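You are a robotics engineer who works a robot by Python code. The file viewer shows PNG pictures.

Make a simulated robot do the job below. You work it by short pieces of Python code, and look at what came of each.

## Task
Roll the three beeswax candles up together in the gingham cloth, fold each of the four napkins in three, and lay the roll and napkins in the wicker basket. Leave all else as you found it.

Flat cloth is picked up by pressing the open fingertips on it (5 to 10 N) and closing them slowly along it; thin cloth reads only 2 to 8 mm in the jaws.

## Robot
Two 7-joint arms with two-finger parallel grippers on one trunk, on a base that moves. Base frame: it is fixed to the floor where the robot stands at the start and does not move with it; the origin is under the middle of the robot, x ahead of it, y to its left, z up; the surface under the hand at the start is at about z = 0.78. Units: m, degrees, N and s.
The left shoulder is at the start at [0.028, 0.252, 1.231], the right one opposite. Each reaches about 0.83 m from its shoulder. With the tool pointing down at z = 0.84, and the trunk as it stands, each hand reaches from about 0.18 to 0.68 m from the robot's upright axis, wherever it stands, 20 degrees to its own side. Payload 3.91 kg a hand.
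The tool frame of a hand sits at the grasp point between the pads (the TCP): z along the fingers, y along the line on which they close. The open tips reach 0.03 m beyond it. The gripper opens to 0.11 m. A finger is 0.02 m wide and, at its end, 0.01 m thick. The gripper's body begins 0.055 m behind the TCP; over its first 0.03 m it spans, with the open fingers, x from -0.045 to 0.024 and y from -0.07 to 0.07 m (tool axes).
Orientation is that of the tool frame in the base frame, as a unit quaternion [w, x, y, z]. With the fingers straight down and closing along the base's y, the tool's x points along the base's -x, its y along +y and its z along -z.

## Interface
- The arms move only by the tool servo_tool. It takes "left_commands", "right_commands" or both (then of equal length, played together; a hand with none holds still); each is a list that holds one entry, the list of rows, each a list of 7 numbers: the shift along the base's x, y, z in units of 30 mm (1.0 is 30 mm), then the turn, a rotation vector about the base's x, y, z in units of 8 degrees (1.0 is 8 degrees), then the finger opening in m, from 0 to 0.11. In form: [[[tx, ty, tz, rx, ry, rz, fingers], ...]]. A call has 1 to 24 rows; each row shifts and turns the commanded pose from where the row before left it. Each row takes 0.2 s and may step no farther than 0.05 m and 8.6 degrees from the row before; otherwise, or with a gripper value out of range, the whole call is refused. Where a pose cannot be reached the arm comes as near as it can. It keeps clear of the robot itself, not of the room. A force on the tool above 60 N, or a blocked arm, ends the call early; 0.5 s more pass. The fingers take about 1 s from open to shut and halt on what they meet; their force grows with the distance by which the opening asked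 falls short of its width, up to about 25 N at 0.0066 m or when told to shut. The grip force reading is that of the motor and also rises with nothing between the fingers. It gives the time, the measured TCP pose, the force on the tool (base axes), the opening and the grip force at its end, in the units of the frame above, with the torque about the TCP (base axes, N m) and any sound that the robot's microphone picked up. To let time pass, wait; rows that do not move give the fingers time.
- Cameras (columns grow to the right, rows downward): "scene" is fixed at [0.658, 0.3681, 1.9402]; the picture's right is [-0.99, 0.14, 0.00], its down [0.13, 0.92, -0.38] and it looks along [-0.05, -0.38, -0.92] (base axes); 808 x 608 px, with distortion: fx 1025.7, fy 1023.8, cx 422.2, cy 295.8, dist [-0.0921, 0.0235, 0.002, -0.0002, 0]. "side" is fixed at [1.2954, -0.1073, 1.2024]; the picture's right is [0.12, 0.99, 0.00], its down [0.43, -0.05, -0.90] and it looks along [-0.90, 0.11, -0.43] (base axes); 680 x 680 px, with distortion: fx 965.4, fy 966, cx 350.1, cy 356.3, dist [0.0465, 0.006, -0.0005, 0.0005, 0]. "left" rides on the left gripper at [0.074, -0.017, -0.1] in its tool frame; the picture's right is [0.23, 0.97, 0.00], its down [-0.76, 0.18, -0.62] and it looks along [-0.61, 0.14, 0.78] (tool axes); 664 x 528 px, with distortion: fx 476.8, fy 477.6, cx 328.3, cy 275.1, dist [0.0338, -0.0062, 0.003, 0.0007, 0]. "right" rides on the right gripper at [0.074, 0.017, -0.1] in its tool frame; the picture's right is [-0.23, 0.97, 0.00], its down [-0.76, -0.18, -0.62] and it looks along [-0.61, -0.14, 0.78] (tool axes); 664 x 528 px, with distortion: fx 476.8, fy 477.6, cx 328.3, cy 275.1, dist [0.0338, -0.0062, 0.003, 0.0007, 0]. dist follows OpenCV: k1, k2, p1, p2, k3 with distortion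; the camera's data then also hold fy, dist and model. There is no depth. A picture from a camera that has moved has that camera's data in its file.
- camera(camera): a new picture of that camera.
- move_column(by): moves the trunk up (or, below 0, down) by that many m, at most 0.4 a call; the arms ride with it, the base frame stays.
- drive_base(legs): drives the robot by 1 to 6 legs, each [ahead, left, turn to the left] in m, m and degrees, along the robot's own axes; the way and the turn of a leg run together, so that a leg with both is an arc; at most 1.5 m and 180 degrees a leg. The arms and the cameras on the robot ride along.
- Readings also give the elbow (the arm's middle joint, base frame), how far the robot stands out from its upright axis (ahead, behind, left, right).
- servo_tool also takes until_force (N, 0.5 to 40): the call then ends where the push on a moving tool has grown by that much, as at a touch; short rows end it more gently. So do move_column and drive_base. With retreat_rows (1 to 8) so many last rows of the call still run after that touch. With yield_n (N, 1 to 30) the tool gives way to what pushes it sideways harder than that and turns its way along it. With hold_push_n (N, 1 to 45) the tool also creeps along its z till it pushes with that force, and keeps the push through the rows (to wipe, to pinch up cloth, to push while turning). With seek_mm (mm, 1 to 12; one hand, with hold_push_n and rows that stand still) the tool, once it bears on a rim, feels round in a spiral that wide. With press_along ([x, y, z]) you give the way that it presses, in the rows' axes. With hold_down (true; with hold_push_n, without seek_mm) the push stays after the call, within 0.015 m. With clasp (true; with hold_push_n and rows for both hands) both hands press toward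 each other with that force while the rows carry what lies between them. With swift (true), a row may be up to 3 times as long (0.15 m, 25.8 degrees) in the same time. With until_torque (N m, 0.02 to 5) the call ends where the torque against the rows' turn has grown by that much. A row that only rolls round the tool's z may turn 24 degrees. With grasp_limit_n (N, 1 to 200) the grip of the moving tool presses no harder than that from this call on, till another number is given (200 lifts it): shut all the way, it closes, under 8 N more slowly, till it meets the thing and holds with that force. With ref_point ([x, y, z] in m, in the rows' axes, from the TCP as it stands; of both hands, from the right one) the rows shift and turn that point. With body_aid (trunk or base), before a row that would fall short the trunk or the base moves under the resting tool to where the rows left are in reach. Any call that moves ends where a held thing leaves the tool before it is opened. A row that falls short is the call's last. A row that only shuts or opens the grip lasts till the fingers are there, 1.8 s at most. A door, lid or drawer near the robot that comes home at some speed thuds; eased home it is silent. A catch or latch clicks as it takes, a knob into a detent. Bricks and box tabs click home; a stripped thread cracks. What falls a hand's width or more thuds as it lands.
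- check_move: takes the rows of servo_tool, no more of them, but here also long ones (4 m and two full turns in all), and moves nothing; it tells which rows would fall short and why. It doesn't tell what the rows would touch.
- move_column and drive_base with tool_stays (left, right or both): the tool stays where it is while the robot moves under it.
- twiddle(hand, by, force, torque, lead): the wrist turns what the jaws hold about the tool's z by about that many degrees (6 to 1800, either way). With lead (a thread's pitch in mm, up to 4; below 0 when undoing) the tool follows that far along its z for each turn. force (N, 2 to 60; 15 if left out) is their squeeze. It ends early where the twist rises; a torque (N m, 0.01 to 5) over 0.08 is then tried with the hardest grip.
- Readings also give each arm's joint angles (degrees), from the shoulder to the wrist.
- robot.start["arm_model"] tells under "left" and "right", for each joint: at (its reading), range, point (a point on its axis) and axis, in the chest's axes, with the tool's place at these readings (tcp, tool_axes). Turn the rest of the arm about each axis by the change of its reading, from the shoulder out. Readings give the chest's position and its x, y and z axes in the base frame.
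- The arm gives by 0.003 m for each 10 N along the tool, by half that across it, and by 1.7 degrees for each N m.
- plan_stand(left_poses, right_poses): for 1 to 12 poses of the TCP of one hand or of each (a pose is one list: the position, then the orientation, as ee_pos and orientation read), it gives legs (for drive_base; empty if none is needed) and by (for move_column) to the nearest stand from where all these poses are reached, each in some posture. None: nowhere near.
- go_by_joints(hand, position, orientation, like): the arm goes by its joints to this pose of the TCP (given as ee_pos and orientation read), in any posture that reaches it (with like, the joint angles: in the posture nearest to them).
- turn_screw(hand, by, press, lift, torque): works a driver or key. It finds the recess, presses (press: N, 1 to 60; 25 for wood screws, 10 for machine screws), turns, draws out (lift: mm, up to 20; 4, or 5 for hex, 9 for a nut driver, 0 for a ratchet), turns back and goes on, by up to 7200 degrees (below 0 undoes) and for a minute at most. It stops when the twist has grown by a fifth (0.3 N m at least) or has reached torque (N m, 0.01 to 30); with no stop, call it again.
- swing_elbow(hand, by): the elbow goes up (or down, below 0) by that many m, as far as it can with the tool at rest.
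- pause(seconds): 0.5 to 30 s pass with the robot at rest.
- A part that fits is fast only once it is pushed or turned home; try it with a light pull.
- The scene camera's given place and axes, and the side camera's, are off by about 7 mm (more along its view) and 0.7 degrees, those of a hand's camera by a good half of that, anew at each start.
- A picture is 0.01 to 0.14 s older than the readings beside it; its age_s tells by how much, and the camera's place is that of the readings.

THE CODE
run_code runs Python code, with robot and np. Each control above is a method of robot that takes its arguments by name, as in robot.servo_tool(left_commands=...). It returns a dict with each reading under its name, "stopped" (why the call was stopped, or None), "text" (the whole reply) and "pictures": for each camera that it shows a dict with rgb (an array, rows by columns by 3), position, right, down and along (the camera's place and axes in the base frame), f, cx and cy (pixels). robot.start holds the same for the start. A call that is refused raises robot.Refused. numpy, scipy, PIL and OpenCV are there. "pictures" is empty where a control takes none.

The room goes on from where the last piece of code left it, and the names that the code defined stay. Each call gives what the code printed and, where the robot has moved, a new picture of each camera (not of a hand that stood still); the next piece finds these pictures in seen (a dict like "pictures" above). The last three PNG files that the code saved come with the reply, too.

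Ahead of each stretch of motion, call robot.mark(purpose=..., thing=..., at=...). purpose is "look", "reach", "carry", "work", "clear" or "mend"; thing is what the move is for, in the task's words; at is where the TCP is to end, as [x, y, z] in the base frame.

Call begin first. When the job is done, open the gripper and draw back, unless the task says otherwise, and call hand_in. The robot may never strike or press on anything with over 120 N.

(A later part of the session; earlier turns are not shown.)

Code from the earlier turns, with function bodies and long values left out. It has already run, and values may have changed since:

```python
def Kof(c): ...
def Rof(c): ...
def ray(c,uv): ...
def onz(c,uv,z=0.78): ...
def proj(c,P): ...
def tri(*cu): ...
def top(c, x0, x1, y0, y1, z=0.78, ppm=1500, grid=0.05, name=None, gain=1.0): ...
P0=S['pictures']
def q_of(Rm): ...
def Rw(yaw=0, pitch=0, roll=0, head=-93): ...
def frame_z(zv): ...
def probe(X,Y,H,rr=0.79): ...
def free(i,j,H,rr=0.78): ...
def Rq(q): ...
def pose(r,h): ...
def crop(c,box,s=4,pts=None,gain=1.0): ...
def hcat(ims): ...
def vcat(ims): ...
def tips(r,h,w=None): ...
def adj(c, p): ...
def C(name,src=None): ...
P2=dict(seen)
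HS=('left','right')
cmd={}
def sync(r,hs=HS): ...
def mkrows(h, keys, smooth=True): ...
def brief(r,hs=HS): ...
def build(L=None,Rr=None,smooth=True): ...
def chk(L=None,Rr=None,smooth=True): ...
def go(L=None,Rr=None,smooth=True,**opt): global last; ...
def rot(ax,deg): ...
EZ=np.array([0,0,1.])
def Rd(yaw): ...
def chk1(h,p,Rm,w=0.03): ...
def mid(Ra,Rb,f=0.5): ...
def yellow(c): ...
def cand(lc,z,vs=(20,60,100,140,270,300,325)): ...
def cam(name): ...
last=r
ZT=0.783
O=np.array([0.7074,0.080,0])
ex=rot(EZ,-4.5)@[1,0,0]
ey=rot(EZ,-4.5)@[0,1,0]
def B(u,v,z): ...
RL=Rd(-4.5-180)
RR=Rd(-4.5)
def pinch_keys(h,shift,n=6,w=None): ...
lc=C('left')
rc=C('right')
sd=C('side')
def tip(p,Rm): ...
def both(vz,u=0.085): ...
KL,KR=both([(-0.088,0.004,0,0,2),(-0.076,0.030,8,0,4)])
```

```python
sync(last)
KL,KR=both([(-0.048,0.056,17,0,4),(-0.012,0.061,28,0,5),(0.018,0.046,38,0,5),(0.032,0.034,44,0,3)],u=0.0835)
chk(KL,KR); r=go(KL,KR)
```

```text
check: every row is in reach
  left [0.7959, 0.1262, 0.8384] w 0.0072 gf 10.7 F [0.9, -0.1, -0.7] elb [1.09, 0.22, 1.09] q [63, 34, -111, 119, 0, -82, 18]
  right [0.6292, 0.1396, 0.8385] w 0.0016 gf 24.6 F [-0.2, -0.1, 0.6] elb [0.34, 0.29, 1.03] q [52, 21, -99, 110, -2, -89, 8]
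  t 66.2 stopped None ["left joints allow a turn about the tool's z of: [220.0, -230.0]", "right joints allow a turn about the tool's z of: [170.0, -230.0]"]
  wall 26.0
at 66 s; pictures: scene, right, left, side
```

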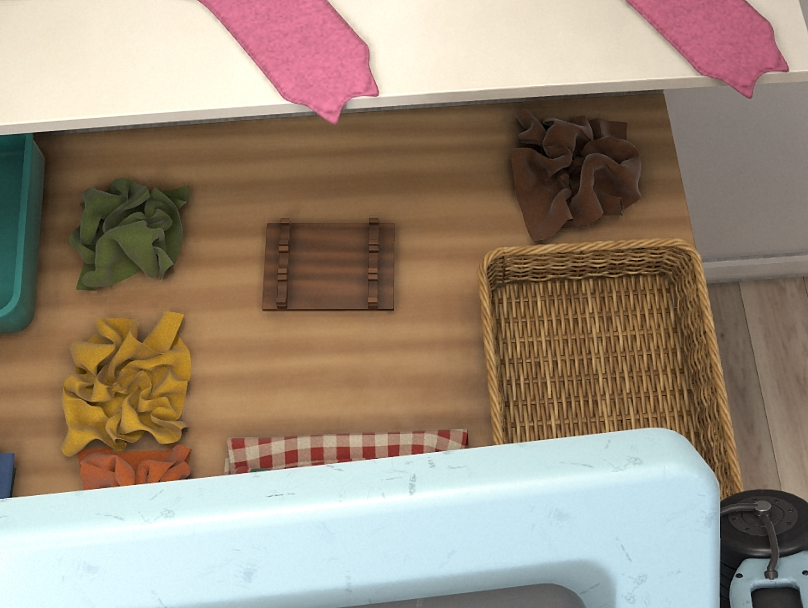

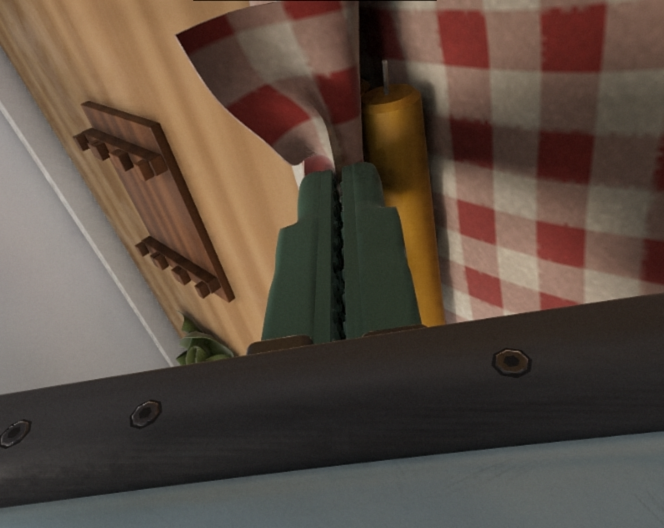

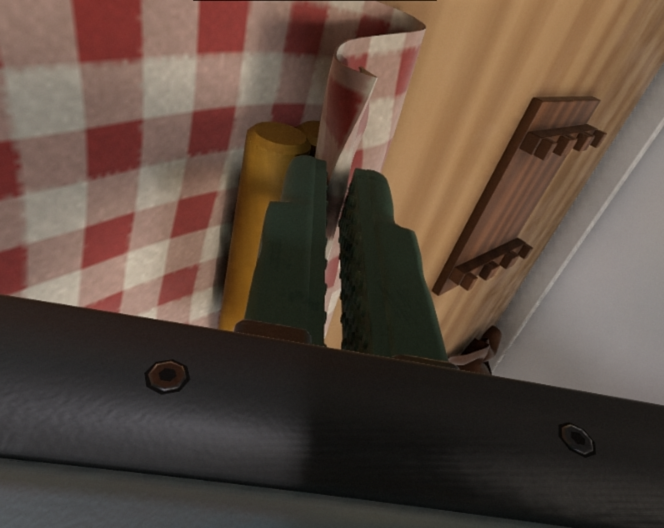

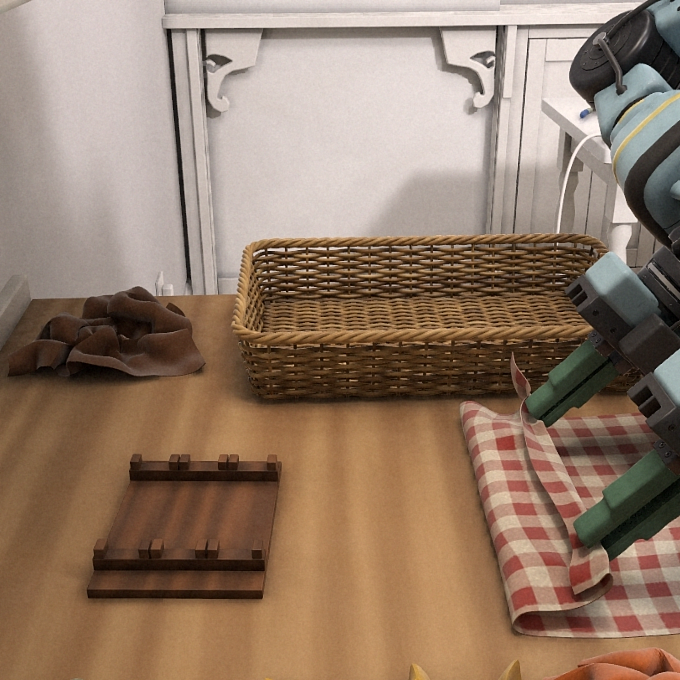

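```python
KL,KR=both([(0.046,0.026,46,0,3),(0.047,0.027,46,0.016,2)],u=0.0835)
r=go(KL,KR,smooth=False)
robot.mark(purpose="clear",thing="gingham cloth",at=list(B(-0.085,0.12,0.86)))
KL,KR=both([(0.075,0.032,42,0.016,3),(0.105,0.045,24,0.03,3)],u=0.0835)
chk(KL,KR); r=go(KL,KR)
```

```text
left [0.7967, 0.1415, 0.83] w 0.0159 gf 0.1 F [0.6, -0.1, -0.8] elb [1.09, 0.22, 1.08] q [60, 33, -113, 119, -5, -85, 19]
  right [0.6306, 0.1546, 0.8307] w 0.0157 gf 0.1 F [-0.3, -0.2, 0.5] elb [0.34, 0.29, 1.02] q [51, 20, -101, 110, -6, -91, 10]
  t 67.6 stopped None ["left joints allow a turn about the tool's z of: [220.0, -220.0]", "right joints allow a turn about the tool's z of: [170.0, -230.0]"]
  wall 9.5
check: every row is in reach
  left [0.8011, 0.1913, 0.8556] w 0.03 gf 0.0 F [0.5, -0.2, -0.7] elb [1.1, 0.22, 1.1] q [64, 37, -107, 128, 23, -85, 12]
  right [0.634, 0.2039, 0.8559] w 0.0304 gf 0.1 F [-0.3, -0.1, 0.3] elb [0.33, 0.29, 1.03] q [51, 22, -92, 119, 20, -96, 4]
  t 69.3 stopped None ["left joints allow a turn about the tool's z of: [220.0, -230.0]", "right joints allow a turn about the tool's z of: [150.0, -230.0]"]
  wall 5.8
at 69 s; pictures: scene, right, left, side
```

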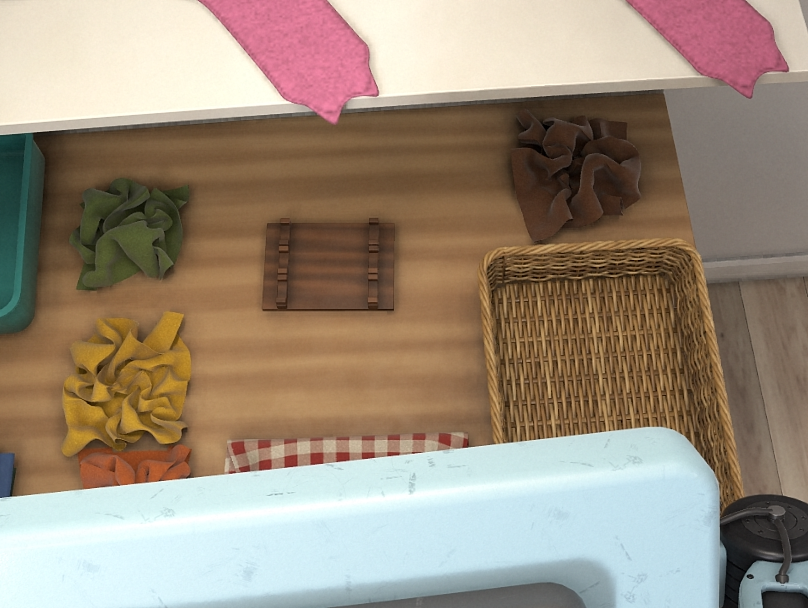

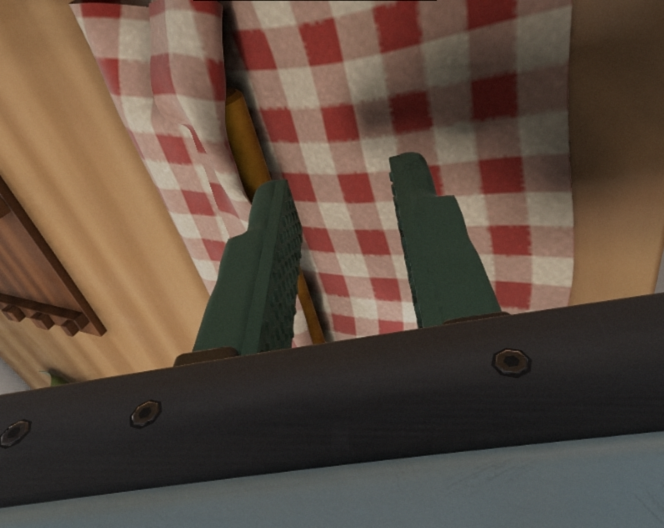

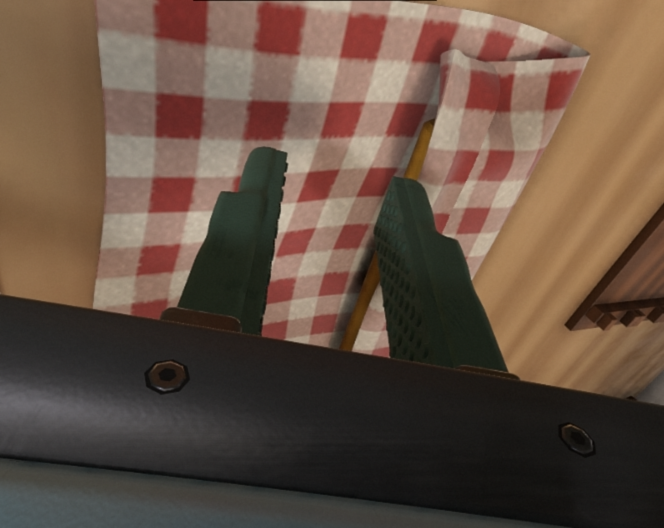

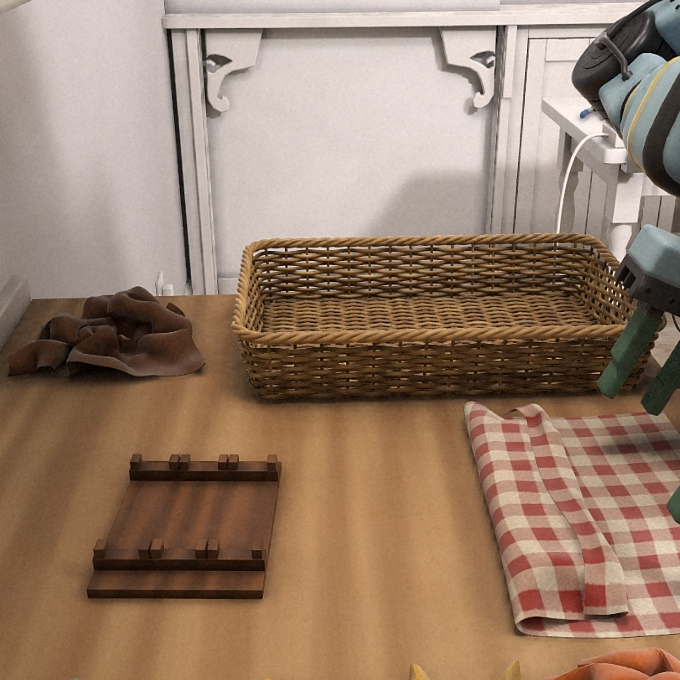

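```python
lc=C('left'); rc=C('right'); sd=C('side')
vcat([top(lc,0.70,0.88,0.04,0.30,z=0.782,ppm=3500,grid=0.01,gain=1.3),top(rc,0.54,0.72,0.04,0.30,z=0.782,ppm=3500,grid=0.01,gain=1.3)]).save('a.png')
def uvz(p): return np.array([(p-O)@ex,(p-O)@ey,p[2]-ZT]).round(4)
for n,c,uv in [('L edge',lc,(106,160)),('L edge',lc,(95,300)),('R edge',rc,(571,160)),('R edge',rc,(573,290))]: print(n,uvz(onz(c,uv,0.782)))
for n,c,uv in [('L candle front',lc,(405,225)),('R candle front',rc,(263,150))]: print(n,uvz(onz(c,uv,0.79)))
print('rear',uvz(onz(sd,(505,590),0.795)),uvz(onz(sd,(472,450),0.795)),'flap front',uvz(onz(sd,(622,575),0.80)))
crop(sd,(440,390,680,650),4,None,1.3).save('b.png')
```

```text
L edge [ 0.0696  0.1653 -0.001 ]
L edge [ 0.0078  0.1723 -0.001 ]
R edge [-0.0695  0.1678 -0.001 ]
R edge [-0.0117  0.1729 -0.001 ]
L candle front [0.0433 0.0408 0.007 ]
R candle front [-0.0802  0.0519  0.007 ]
rear [ 0.1035 -0.0202  0.012 ] [-0.0711 -0.0146  0.012 ] flap front [0.0971 0.0573 0.017 ]
at 69 s; pictures: a.png, b.png
```

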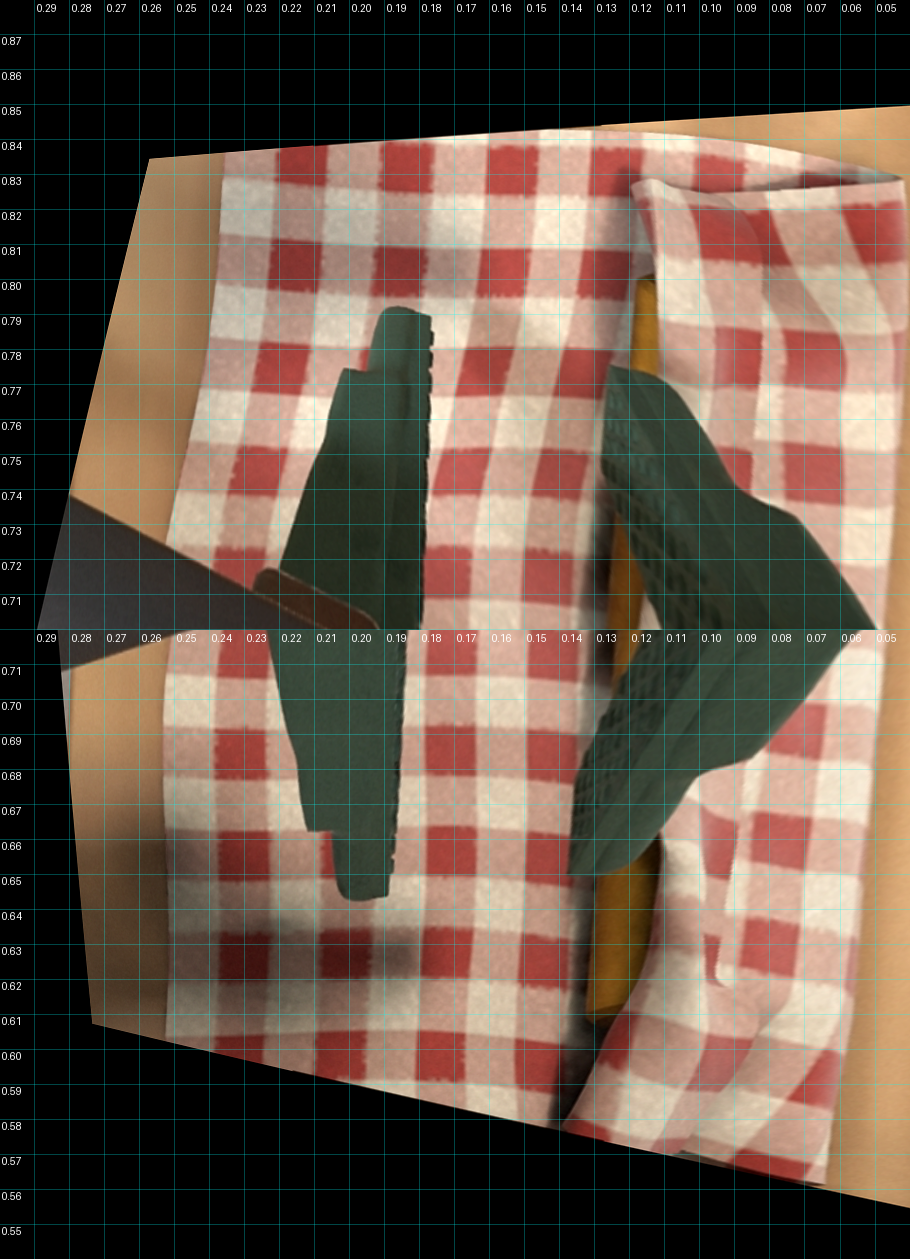

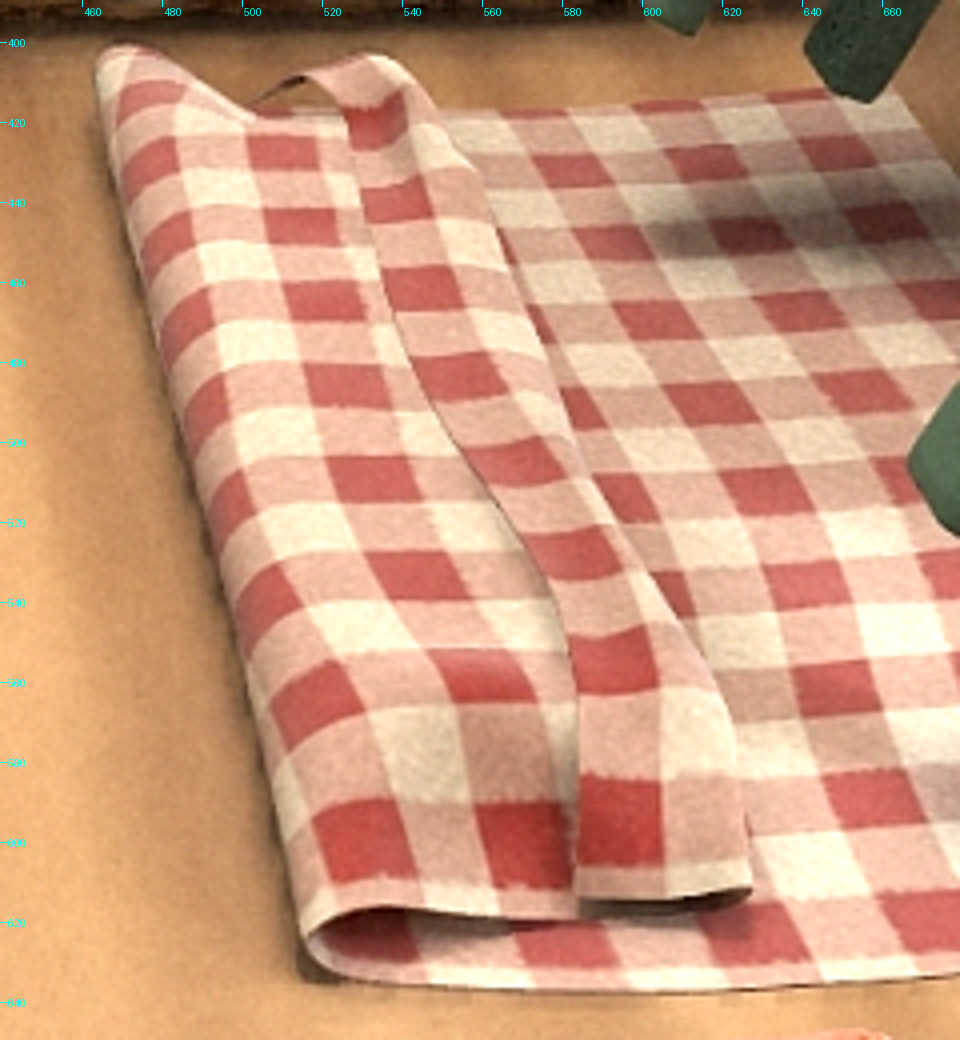

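```python
robot.mark(purpose="reach",thing="gingham cloth",at=list(B(-0.0835,0.1485,0.812)))
KL,KR=both([(0.140,0.022,6,0.027,3),(0.1485,0.002,0,0.027,2)],u=0.0835)
chk(KL,KR); r=go(KL,KR)
r=go(L=[(None,None,None,1)],grasp_limit_n=200)
lc=cam('left'); rc=cam('right')
hcat([crop(lc,(180,60,480,300),2.3,None,1.6),crop(rc,(200,60,500,300),2.3,None,1.6)]).save('a.png')
```

```text
check: every row is in reach
  left [0.8033, 0.2215, 0.8152] w 0.0269 gf 0.0 F [-0.1, -0.2, 0.2] elb [1.1, 0.22, 1.09] q [63, 36, -103, 118, 49, -77, 0]
  right [0.6362, 0.2353, 0.8151] w 0.0274 gf 0.1 F [0.1, 0.1, 0.3] elb [0.34, 0.3, 1.02] q [48, 21, -86, 110, 42, -92, -4]
  t 70.8 stopped None ["left joints allow a turn about the tool's z of: [200.0, -230.0]", "right joints allow a turn about the tool's z of: [180.0, -200.0]"]
  wall 2.3
  left [0.8031, 0.2212, 0.8153] w 0.0269 gf 0.0 F [0.0, -0.1, 0.2] elb [1.1, 0.22, 1.09] q [63, 36, -103, 118, 49, -77, 0]
  t 71.0 stopped None ["left joints allow a turn about the tool's z of: [200.0, -230.0]"]
  wall 0.4
at 71 s; pictures: scene, right, left, side, a.png
```

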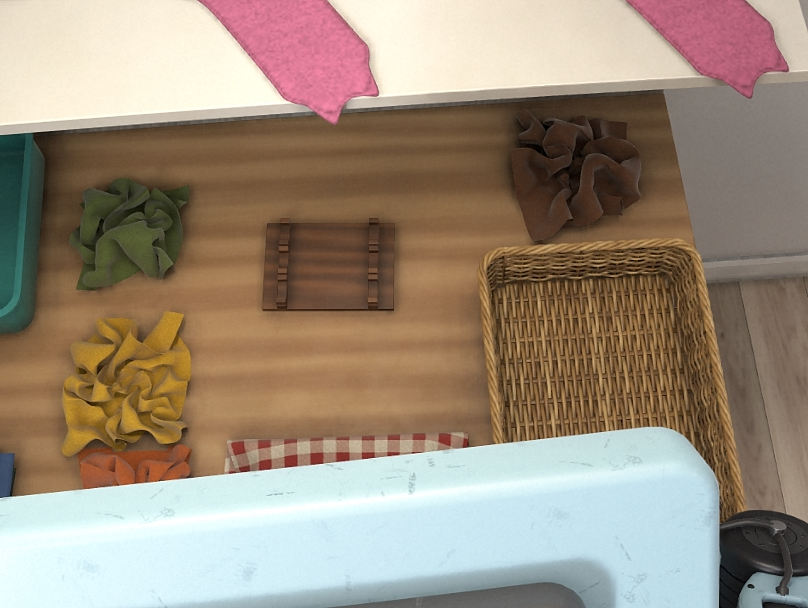

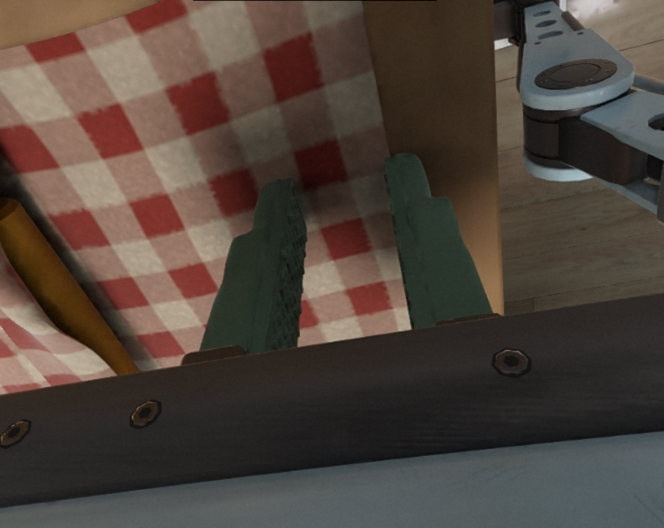

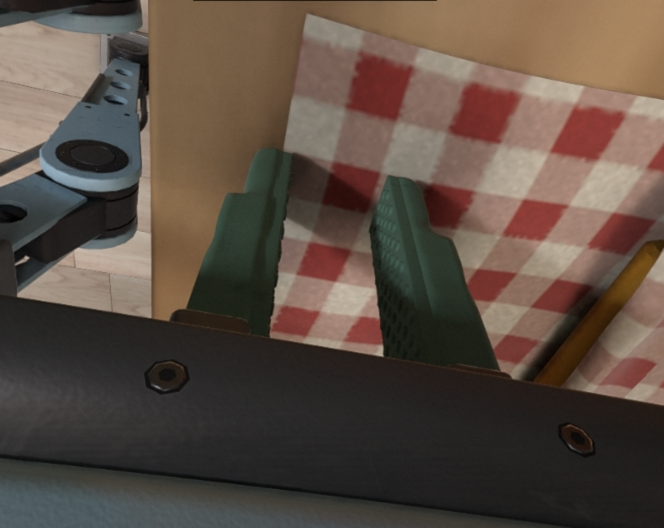

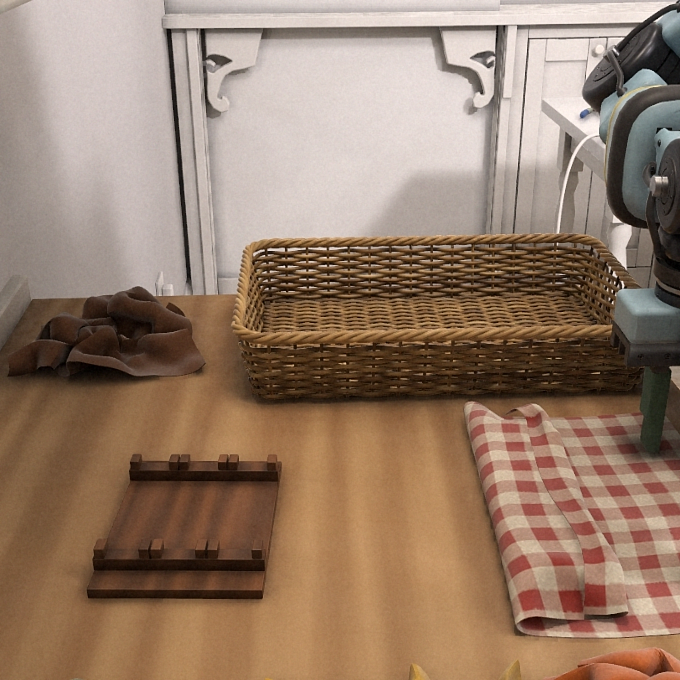

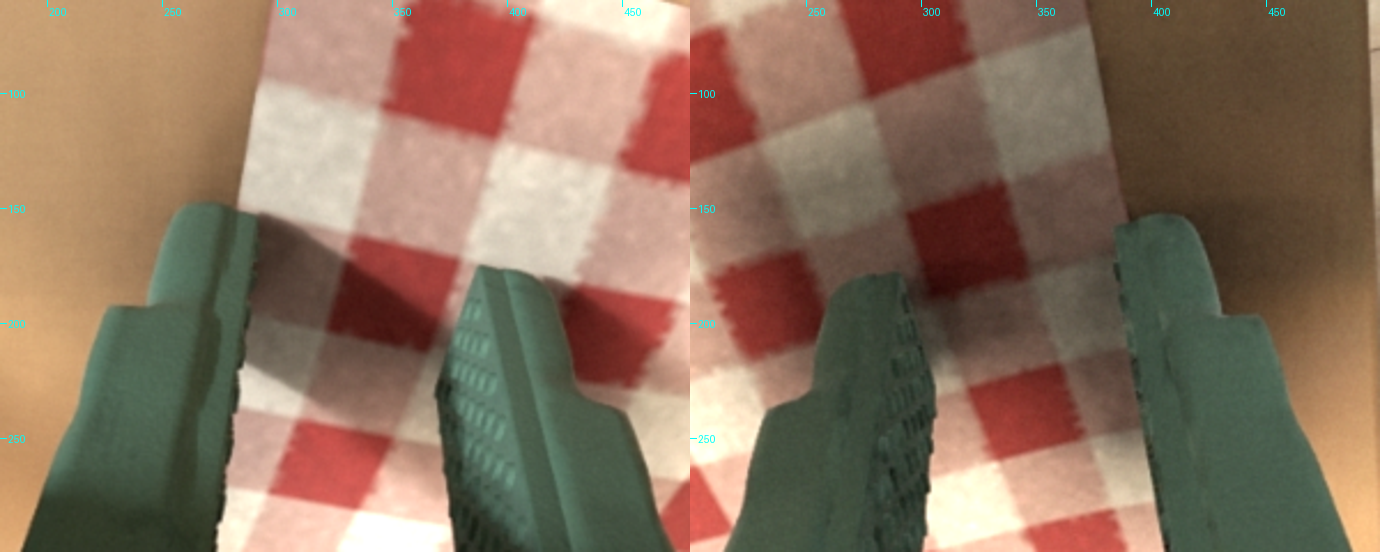

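```python
def pk(h,pre,shift,n=6):
    p=cmd[h][0]+pre; return [(p,None,None,1),(None,None,None,3),(p+shift,None,0.0,n),(None,None,0.0,2)]
pre=-0.0015*ey-0.002*EZ
r=go(pk('left',pre,-0.008*ey),pk('right',pre,-0.008*ey),smooth=False,hold_push_n=6)
for h in HS: cmd[h][0]=cmd[h][0]-0.002*EZ
robot.mark(purpose="work",thing="gingham cloth",at=list(B(-0.0835,-0.045,0.83)))
KL,KR=both([(0.138,0.004,0,0,2),(0.128,0.032,0,0,3)],u=0.083)
r=go(KL,KR)
```

```text
left [0.802, 0.2131, 0.8113] w 0.0022 gf 4.0 F [-0.5, 1.4, 4.5] elb [1.1, 0.22, 1.09] q [63, 36, -102, 116, 50, -76, -1]
  right [0.6363, 0.2263, 0.8103] w 0.0021 gf 6.2 F [0.2, 2.1, 7.8] elb [0.34, 0.3, 1.02] q [48, 21, -85, 108, 43, -91, -6]
  t 73.8 stopped None ["left joints allow a turn about the tool's z of: [200.0, -240.0]", "right joints allow a turn about the tool's z of: [180.0, -200.0]"]
  wall 18.2
  left [0.8005, 0.2006, 0.8448] w 0.0022 gf 3.5 F [-0.6, 0.3, -0.2] elb [1.1, 0.21, 1.11] q [66, 36, -100, 119, 54, -79, -1]
  right [0.6338, 0.2132, 0.845] w 0.0021 gf 5.9 F [0.4, 0.0, -0.1] elb [0.33, 0.29, 1.03] q [50, 21, -82, 111, 46, -95, -5]
  t 75.3 stopped None ["left joints allow a turn about the tool's z of: [190.0, -220.0]", "right joints allow a turn about the tool's z of: [190.0, -200.0]"]
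  wall 12.7
at 75 s; pictures: scene, right, left, side
```

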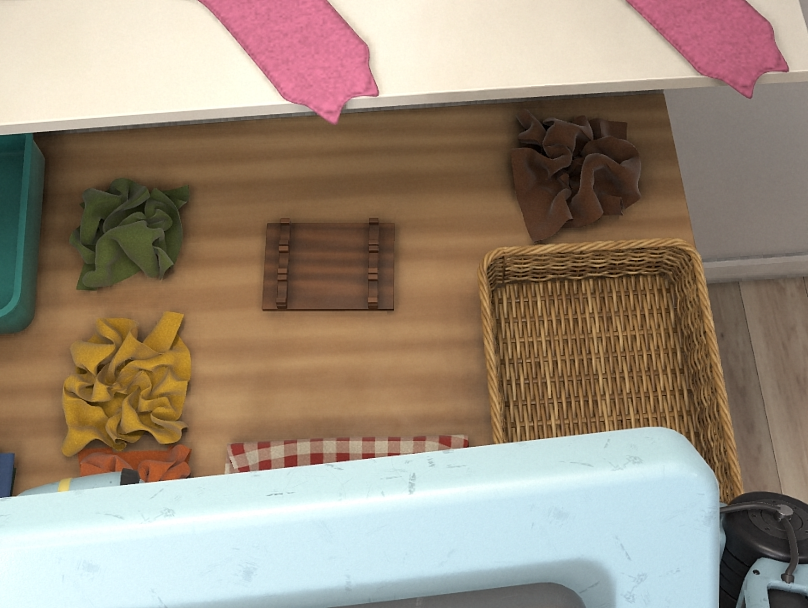

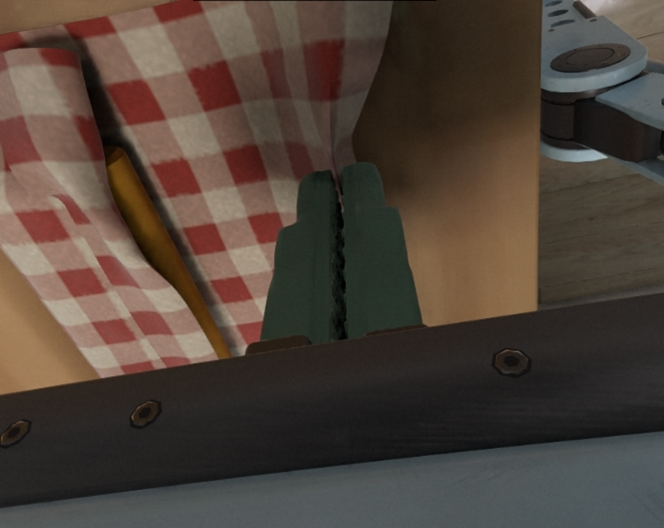

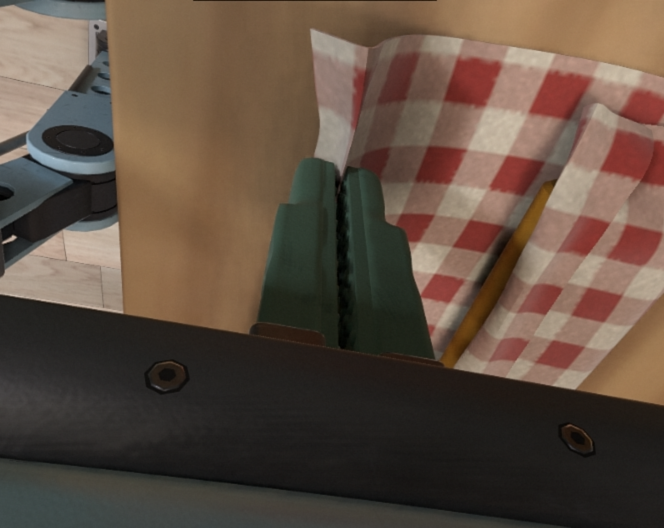

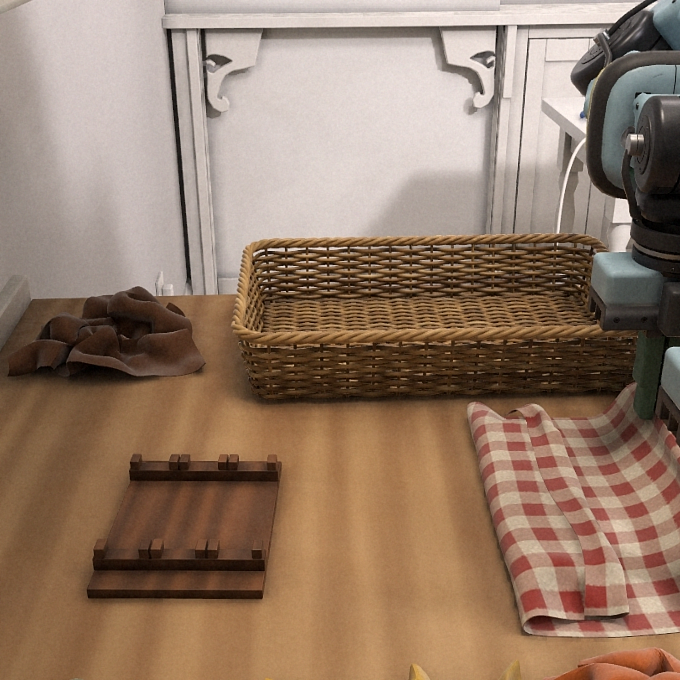

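```python
sync(last)
KL,KR=both([(0.103,0.063,-4,0,3),(0.06,0.085,-10,0,4),(0.015,0.074,-18,0,4),(-0.015,0.046,-25,0,4),(-0.030,0.024,-29,0,4)],u=0.0825)
chk(KL,KR); r=go(KL,KR)
```

```text
check: every row is in reach
  left [0.7864, 0.029, 0.8332] w 0.0022 gf 3.7 F [-1.0, -0.2, 0.6] elb [0.95, 0.16, 1.12] q [71, 10, -90, 46, 92, -93, -54]
  right [0.6223, 0.0419, 0.833] w 0.0021 gf 6.4 F [-0.2, 0.1, -0.3] elb [0.49, 0.21, 1.1] q [67, -8, -71, 27, 72, -97, -57]
  t 79.6 stopped None ["left joints allow a turn about the tool's z of: [110.0, -220.0]", "right joints allow a turn about the tool's z of: [230.0, -110.0]"]
  wall 35.9
at 80 s; pictures: scene, right, left, side
```

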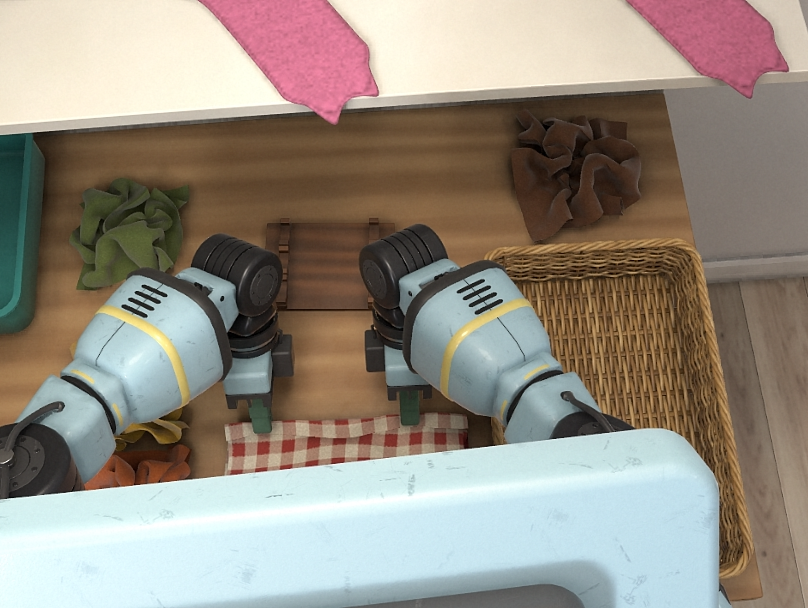

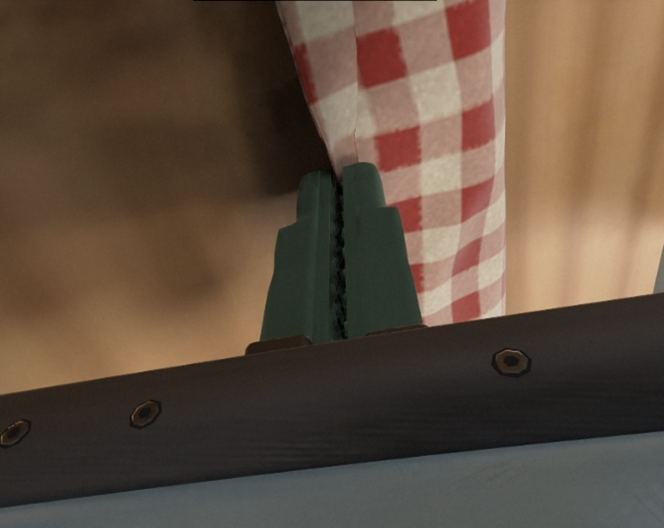

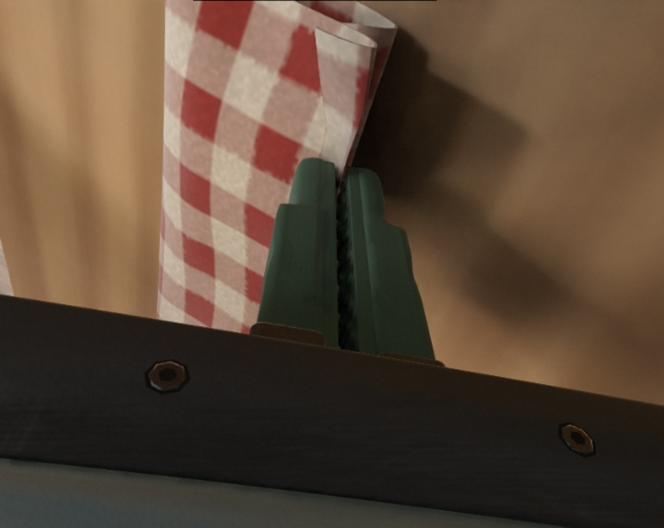

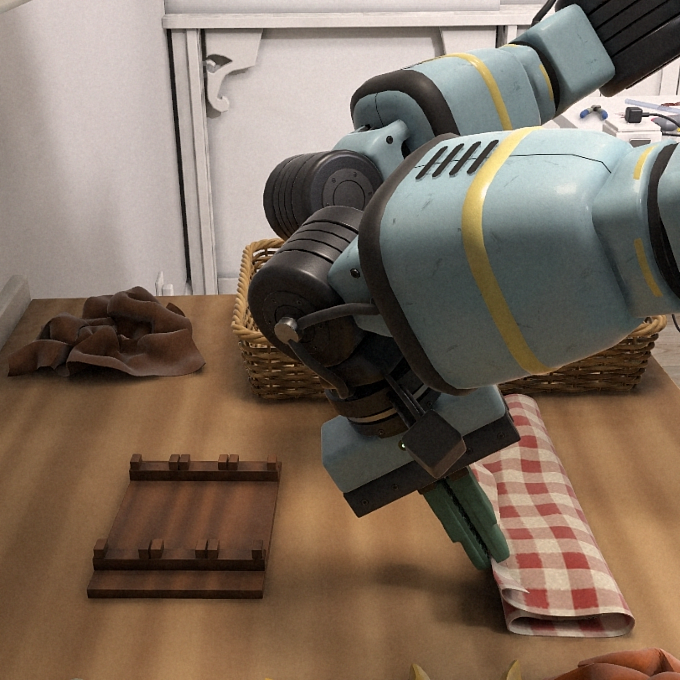

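```python
KL,KR=both([(-0.035,0.012,-26,0,3),(-0.036,0.012,-25,0.010,2),(-0.058,0.008,-15,0.010,4)],u=0.0825)
chk(KL,KR); r=go(KL,KR,smooth=False)
robot.mark(purpose="clear",thing="gingham cloth",at=list(B(-0.0825,-0.05,0.875)))
KL,KR=both([(-0.060,0.06,0,0.02,3)],u=0.0825)
r=go(KL,KR)
sd=cam('side'); crop(sd,(420,380,680,660),4,None,1.3).save('b.png')
```

```text
check: every row is in reach
  left [0.7856, 0.0068, 0.8196] w 0.01 gf 0.1 F [-0.5, -0.1, 0.4] elb [0.98, 0.16, 1.12] q [71, 15, -91, 56, 83, -81, -48]
  right [0.6212, 0.0207, 0.8188] w 0.0102 gf 0.0 F [-0.3, 0.0, 0.0] elb [0.46, 0.22, 1.09] q [64, -1, -73, 43, 66, -88, -49]
  t 81.9 stopped None ["left joints allow a turn about the tool's z of: [120.0, -220.0]", "right joints allow a turn about the tool's z of: [230.0, -120.0]"]
  wall 17.5
  left [0.7852, 0.0137, 0.8729] w 0.02 gf 0.1 F [-0.1, 0.1, 0.1] elb [1.04, 0.16, 1.15] q [76, 26, -94, 83, 73, -76, -30]
  right [0.6211, 0.0272, 0.8717] w 0.0202 gf 0.1 F [-0.2, 0.1, -0.1] elb [0.38, 0.22, 1.09] q [65, 12, -76, 74, 59, -87, -30]
  t 82.9 stopped None ["left joints allow a turn about the tool's z of: [140.0, -210.0]", "right joints allow a turn about the tool's z of: [230.0, -140.0]"]
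  wall 1.7
at 83 s; pictures: scene, right, left, side, b.png
```

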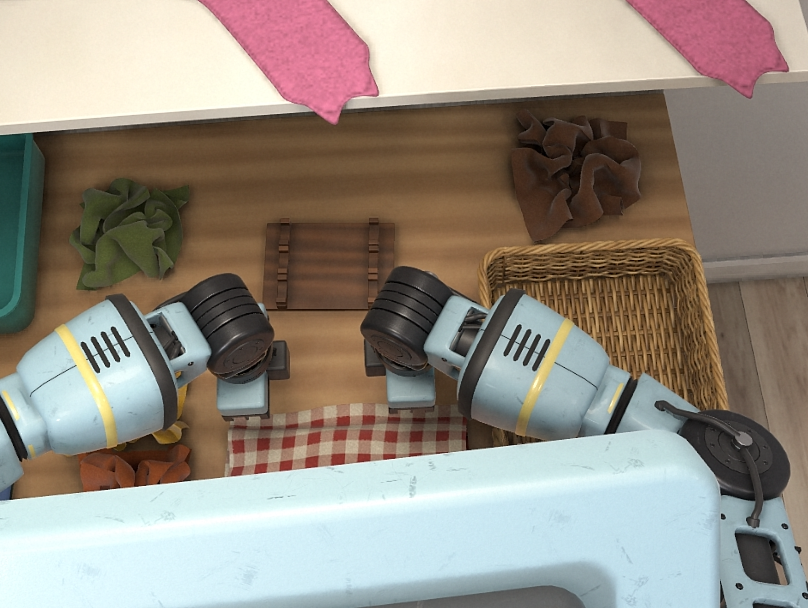

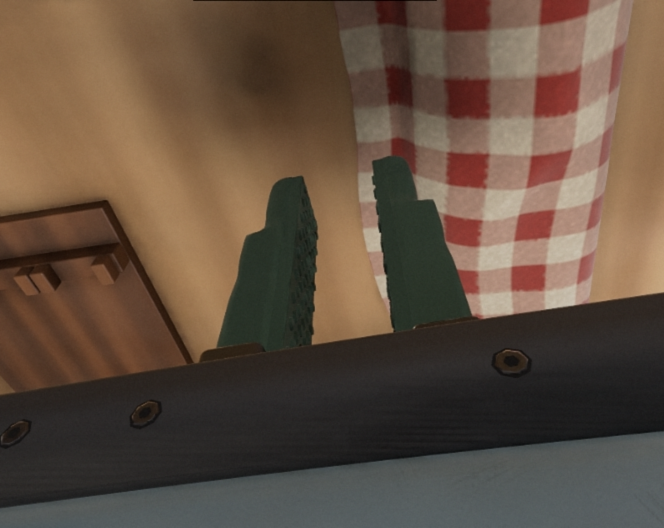

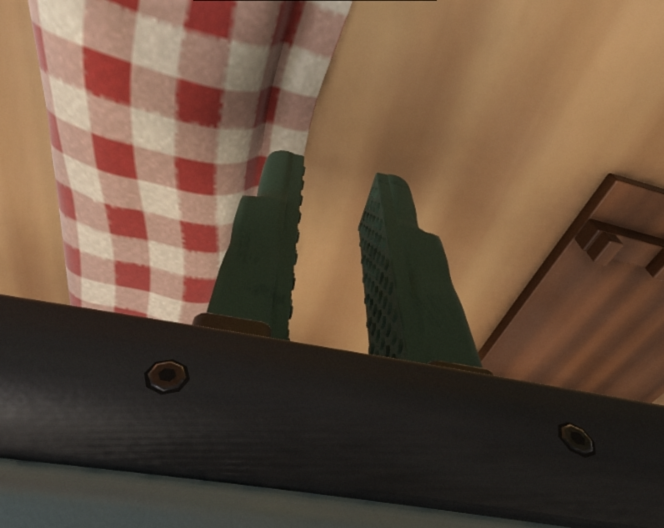

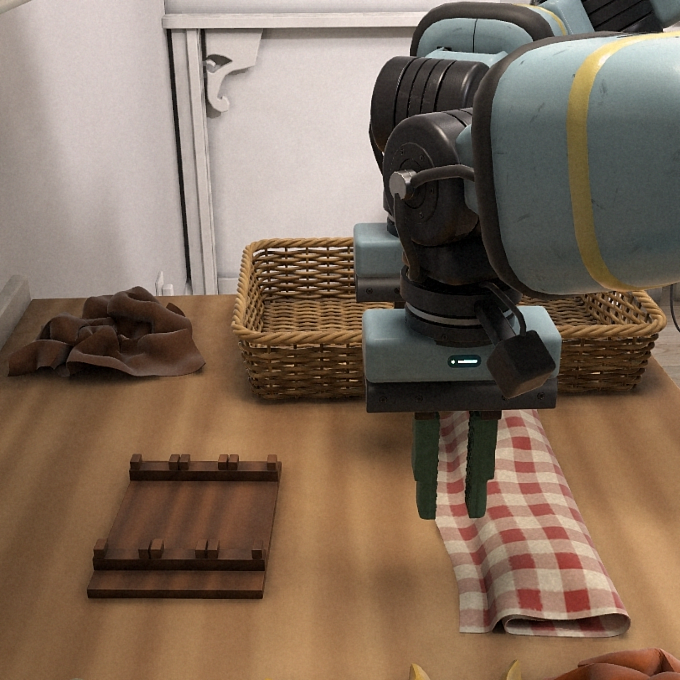

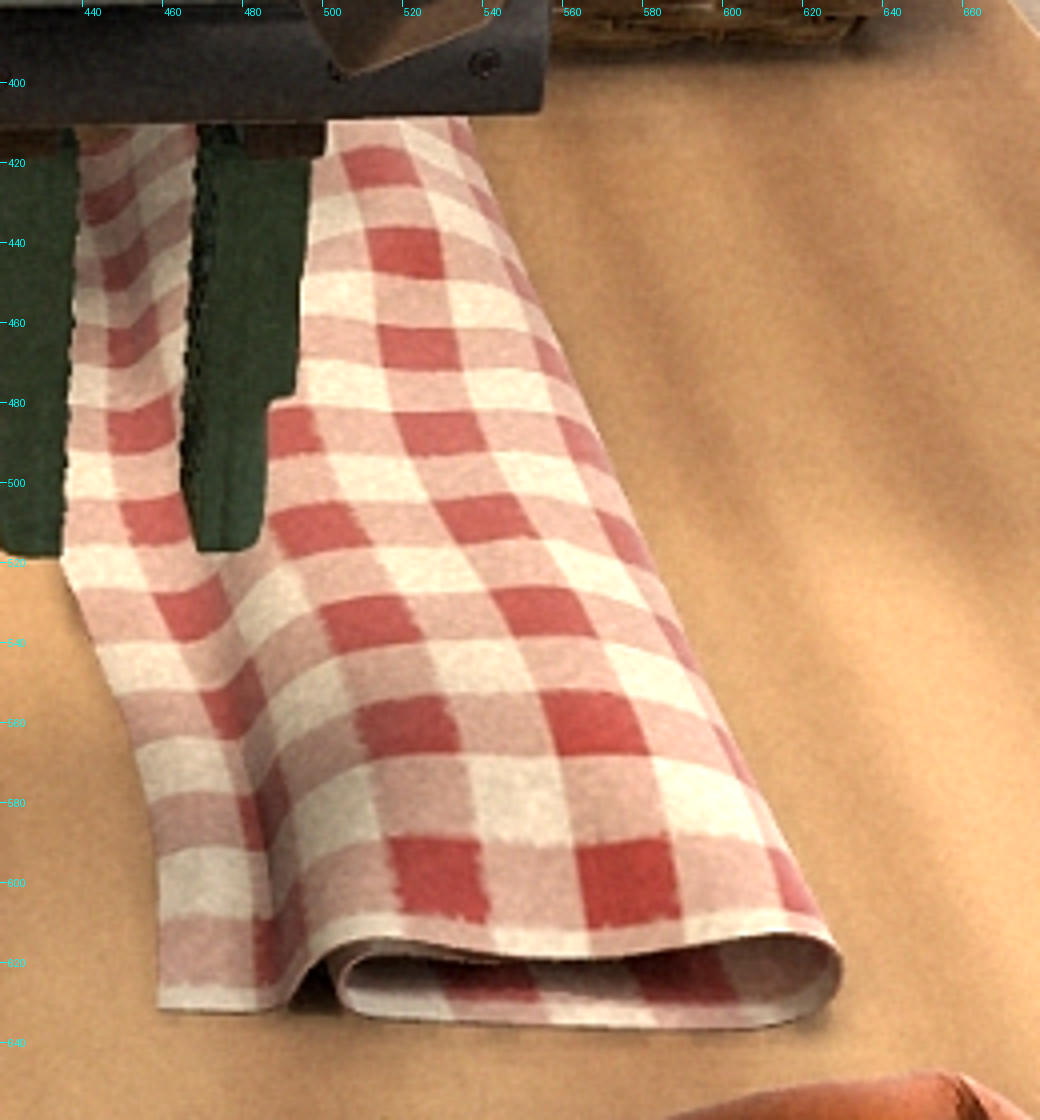

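```python
sd=C('side'); rc=C('right'); lc=C('left')
print('end',uvz(onz(sd,(504,627),0.789)),uvz(onz(sd,(630,622),0.79)),uvz(onz(sd,(459,631),0.783)))
print('front mid',uvz(onz(rc,(608,180),0.797)),uvz(onz(lc,(56,200),0.797)))
print('basket floor',onz(P0['scene'],[(498,285),(672,280),(705,480)],0.79).round(3).tolist())
s2=P2['scene']
robot.mark(purpose="reach",thing="roll",at=list(B(0,0.016,0.816)))
KL=[([0.93,0.12,0.93],RL,0.03,6)]
KR=[(B(0,0.016,0.858),RR,0.098,6)]
chk(KL,KR); r=go(KL,KR)
rc=cam('right'); top(rc,0.58,0.80,0.0,0.18,z=0.797,ppm=3500,grid=0.01,gain=1.3,name='a.png')
```

```text
end [ 0.1314 -0.0257  0.006 ] [0.1304 0.0535 0.007 ] [ 0.1272 -0.053   0.    ]
front mid [-0.0398  0.0428  0.014 ] [0.0287 0.0447 0.014 ]
basket floor [[0.499, -0.102, 0.79], [0.286, -0.079, 0.79], [0.305, 0.169, 0.79]]
check: every row is in reach
  left [0.9293, 0.1195, 0.9302] w 0.03 gf 0.0 F [-0.6, -0.3, 0.2] elb [1.2, 0.25, 1.19] q [79, 58, -95, 120, 71, -78, -26]
  right [0.7089, 0.0958, 0.8564] w 0.0978 gf 0.1 F [-0.2, 0.0, 0.2] elb [0.43, 0.23, 1.07] q [61, 3, -80, 80, 53, -90, -17]
  t 84.7 stopped None ["left joints allow a turn about the tool's z of: [150.0, -200.0]", "right joints allow a turn about the tool's z of: [190.0, -160.0]"]
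  wall 1.1
at 85 s; pictures: scene, right, left, side, a.png
```

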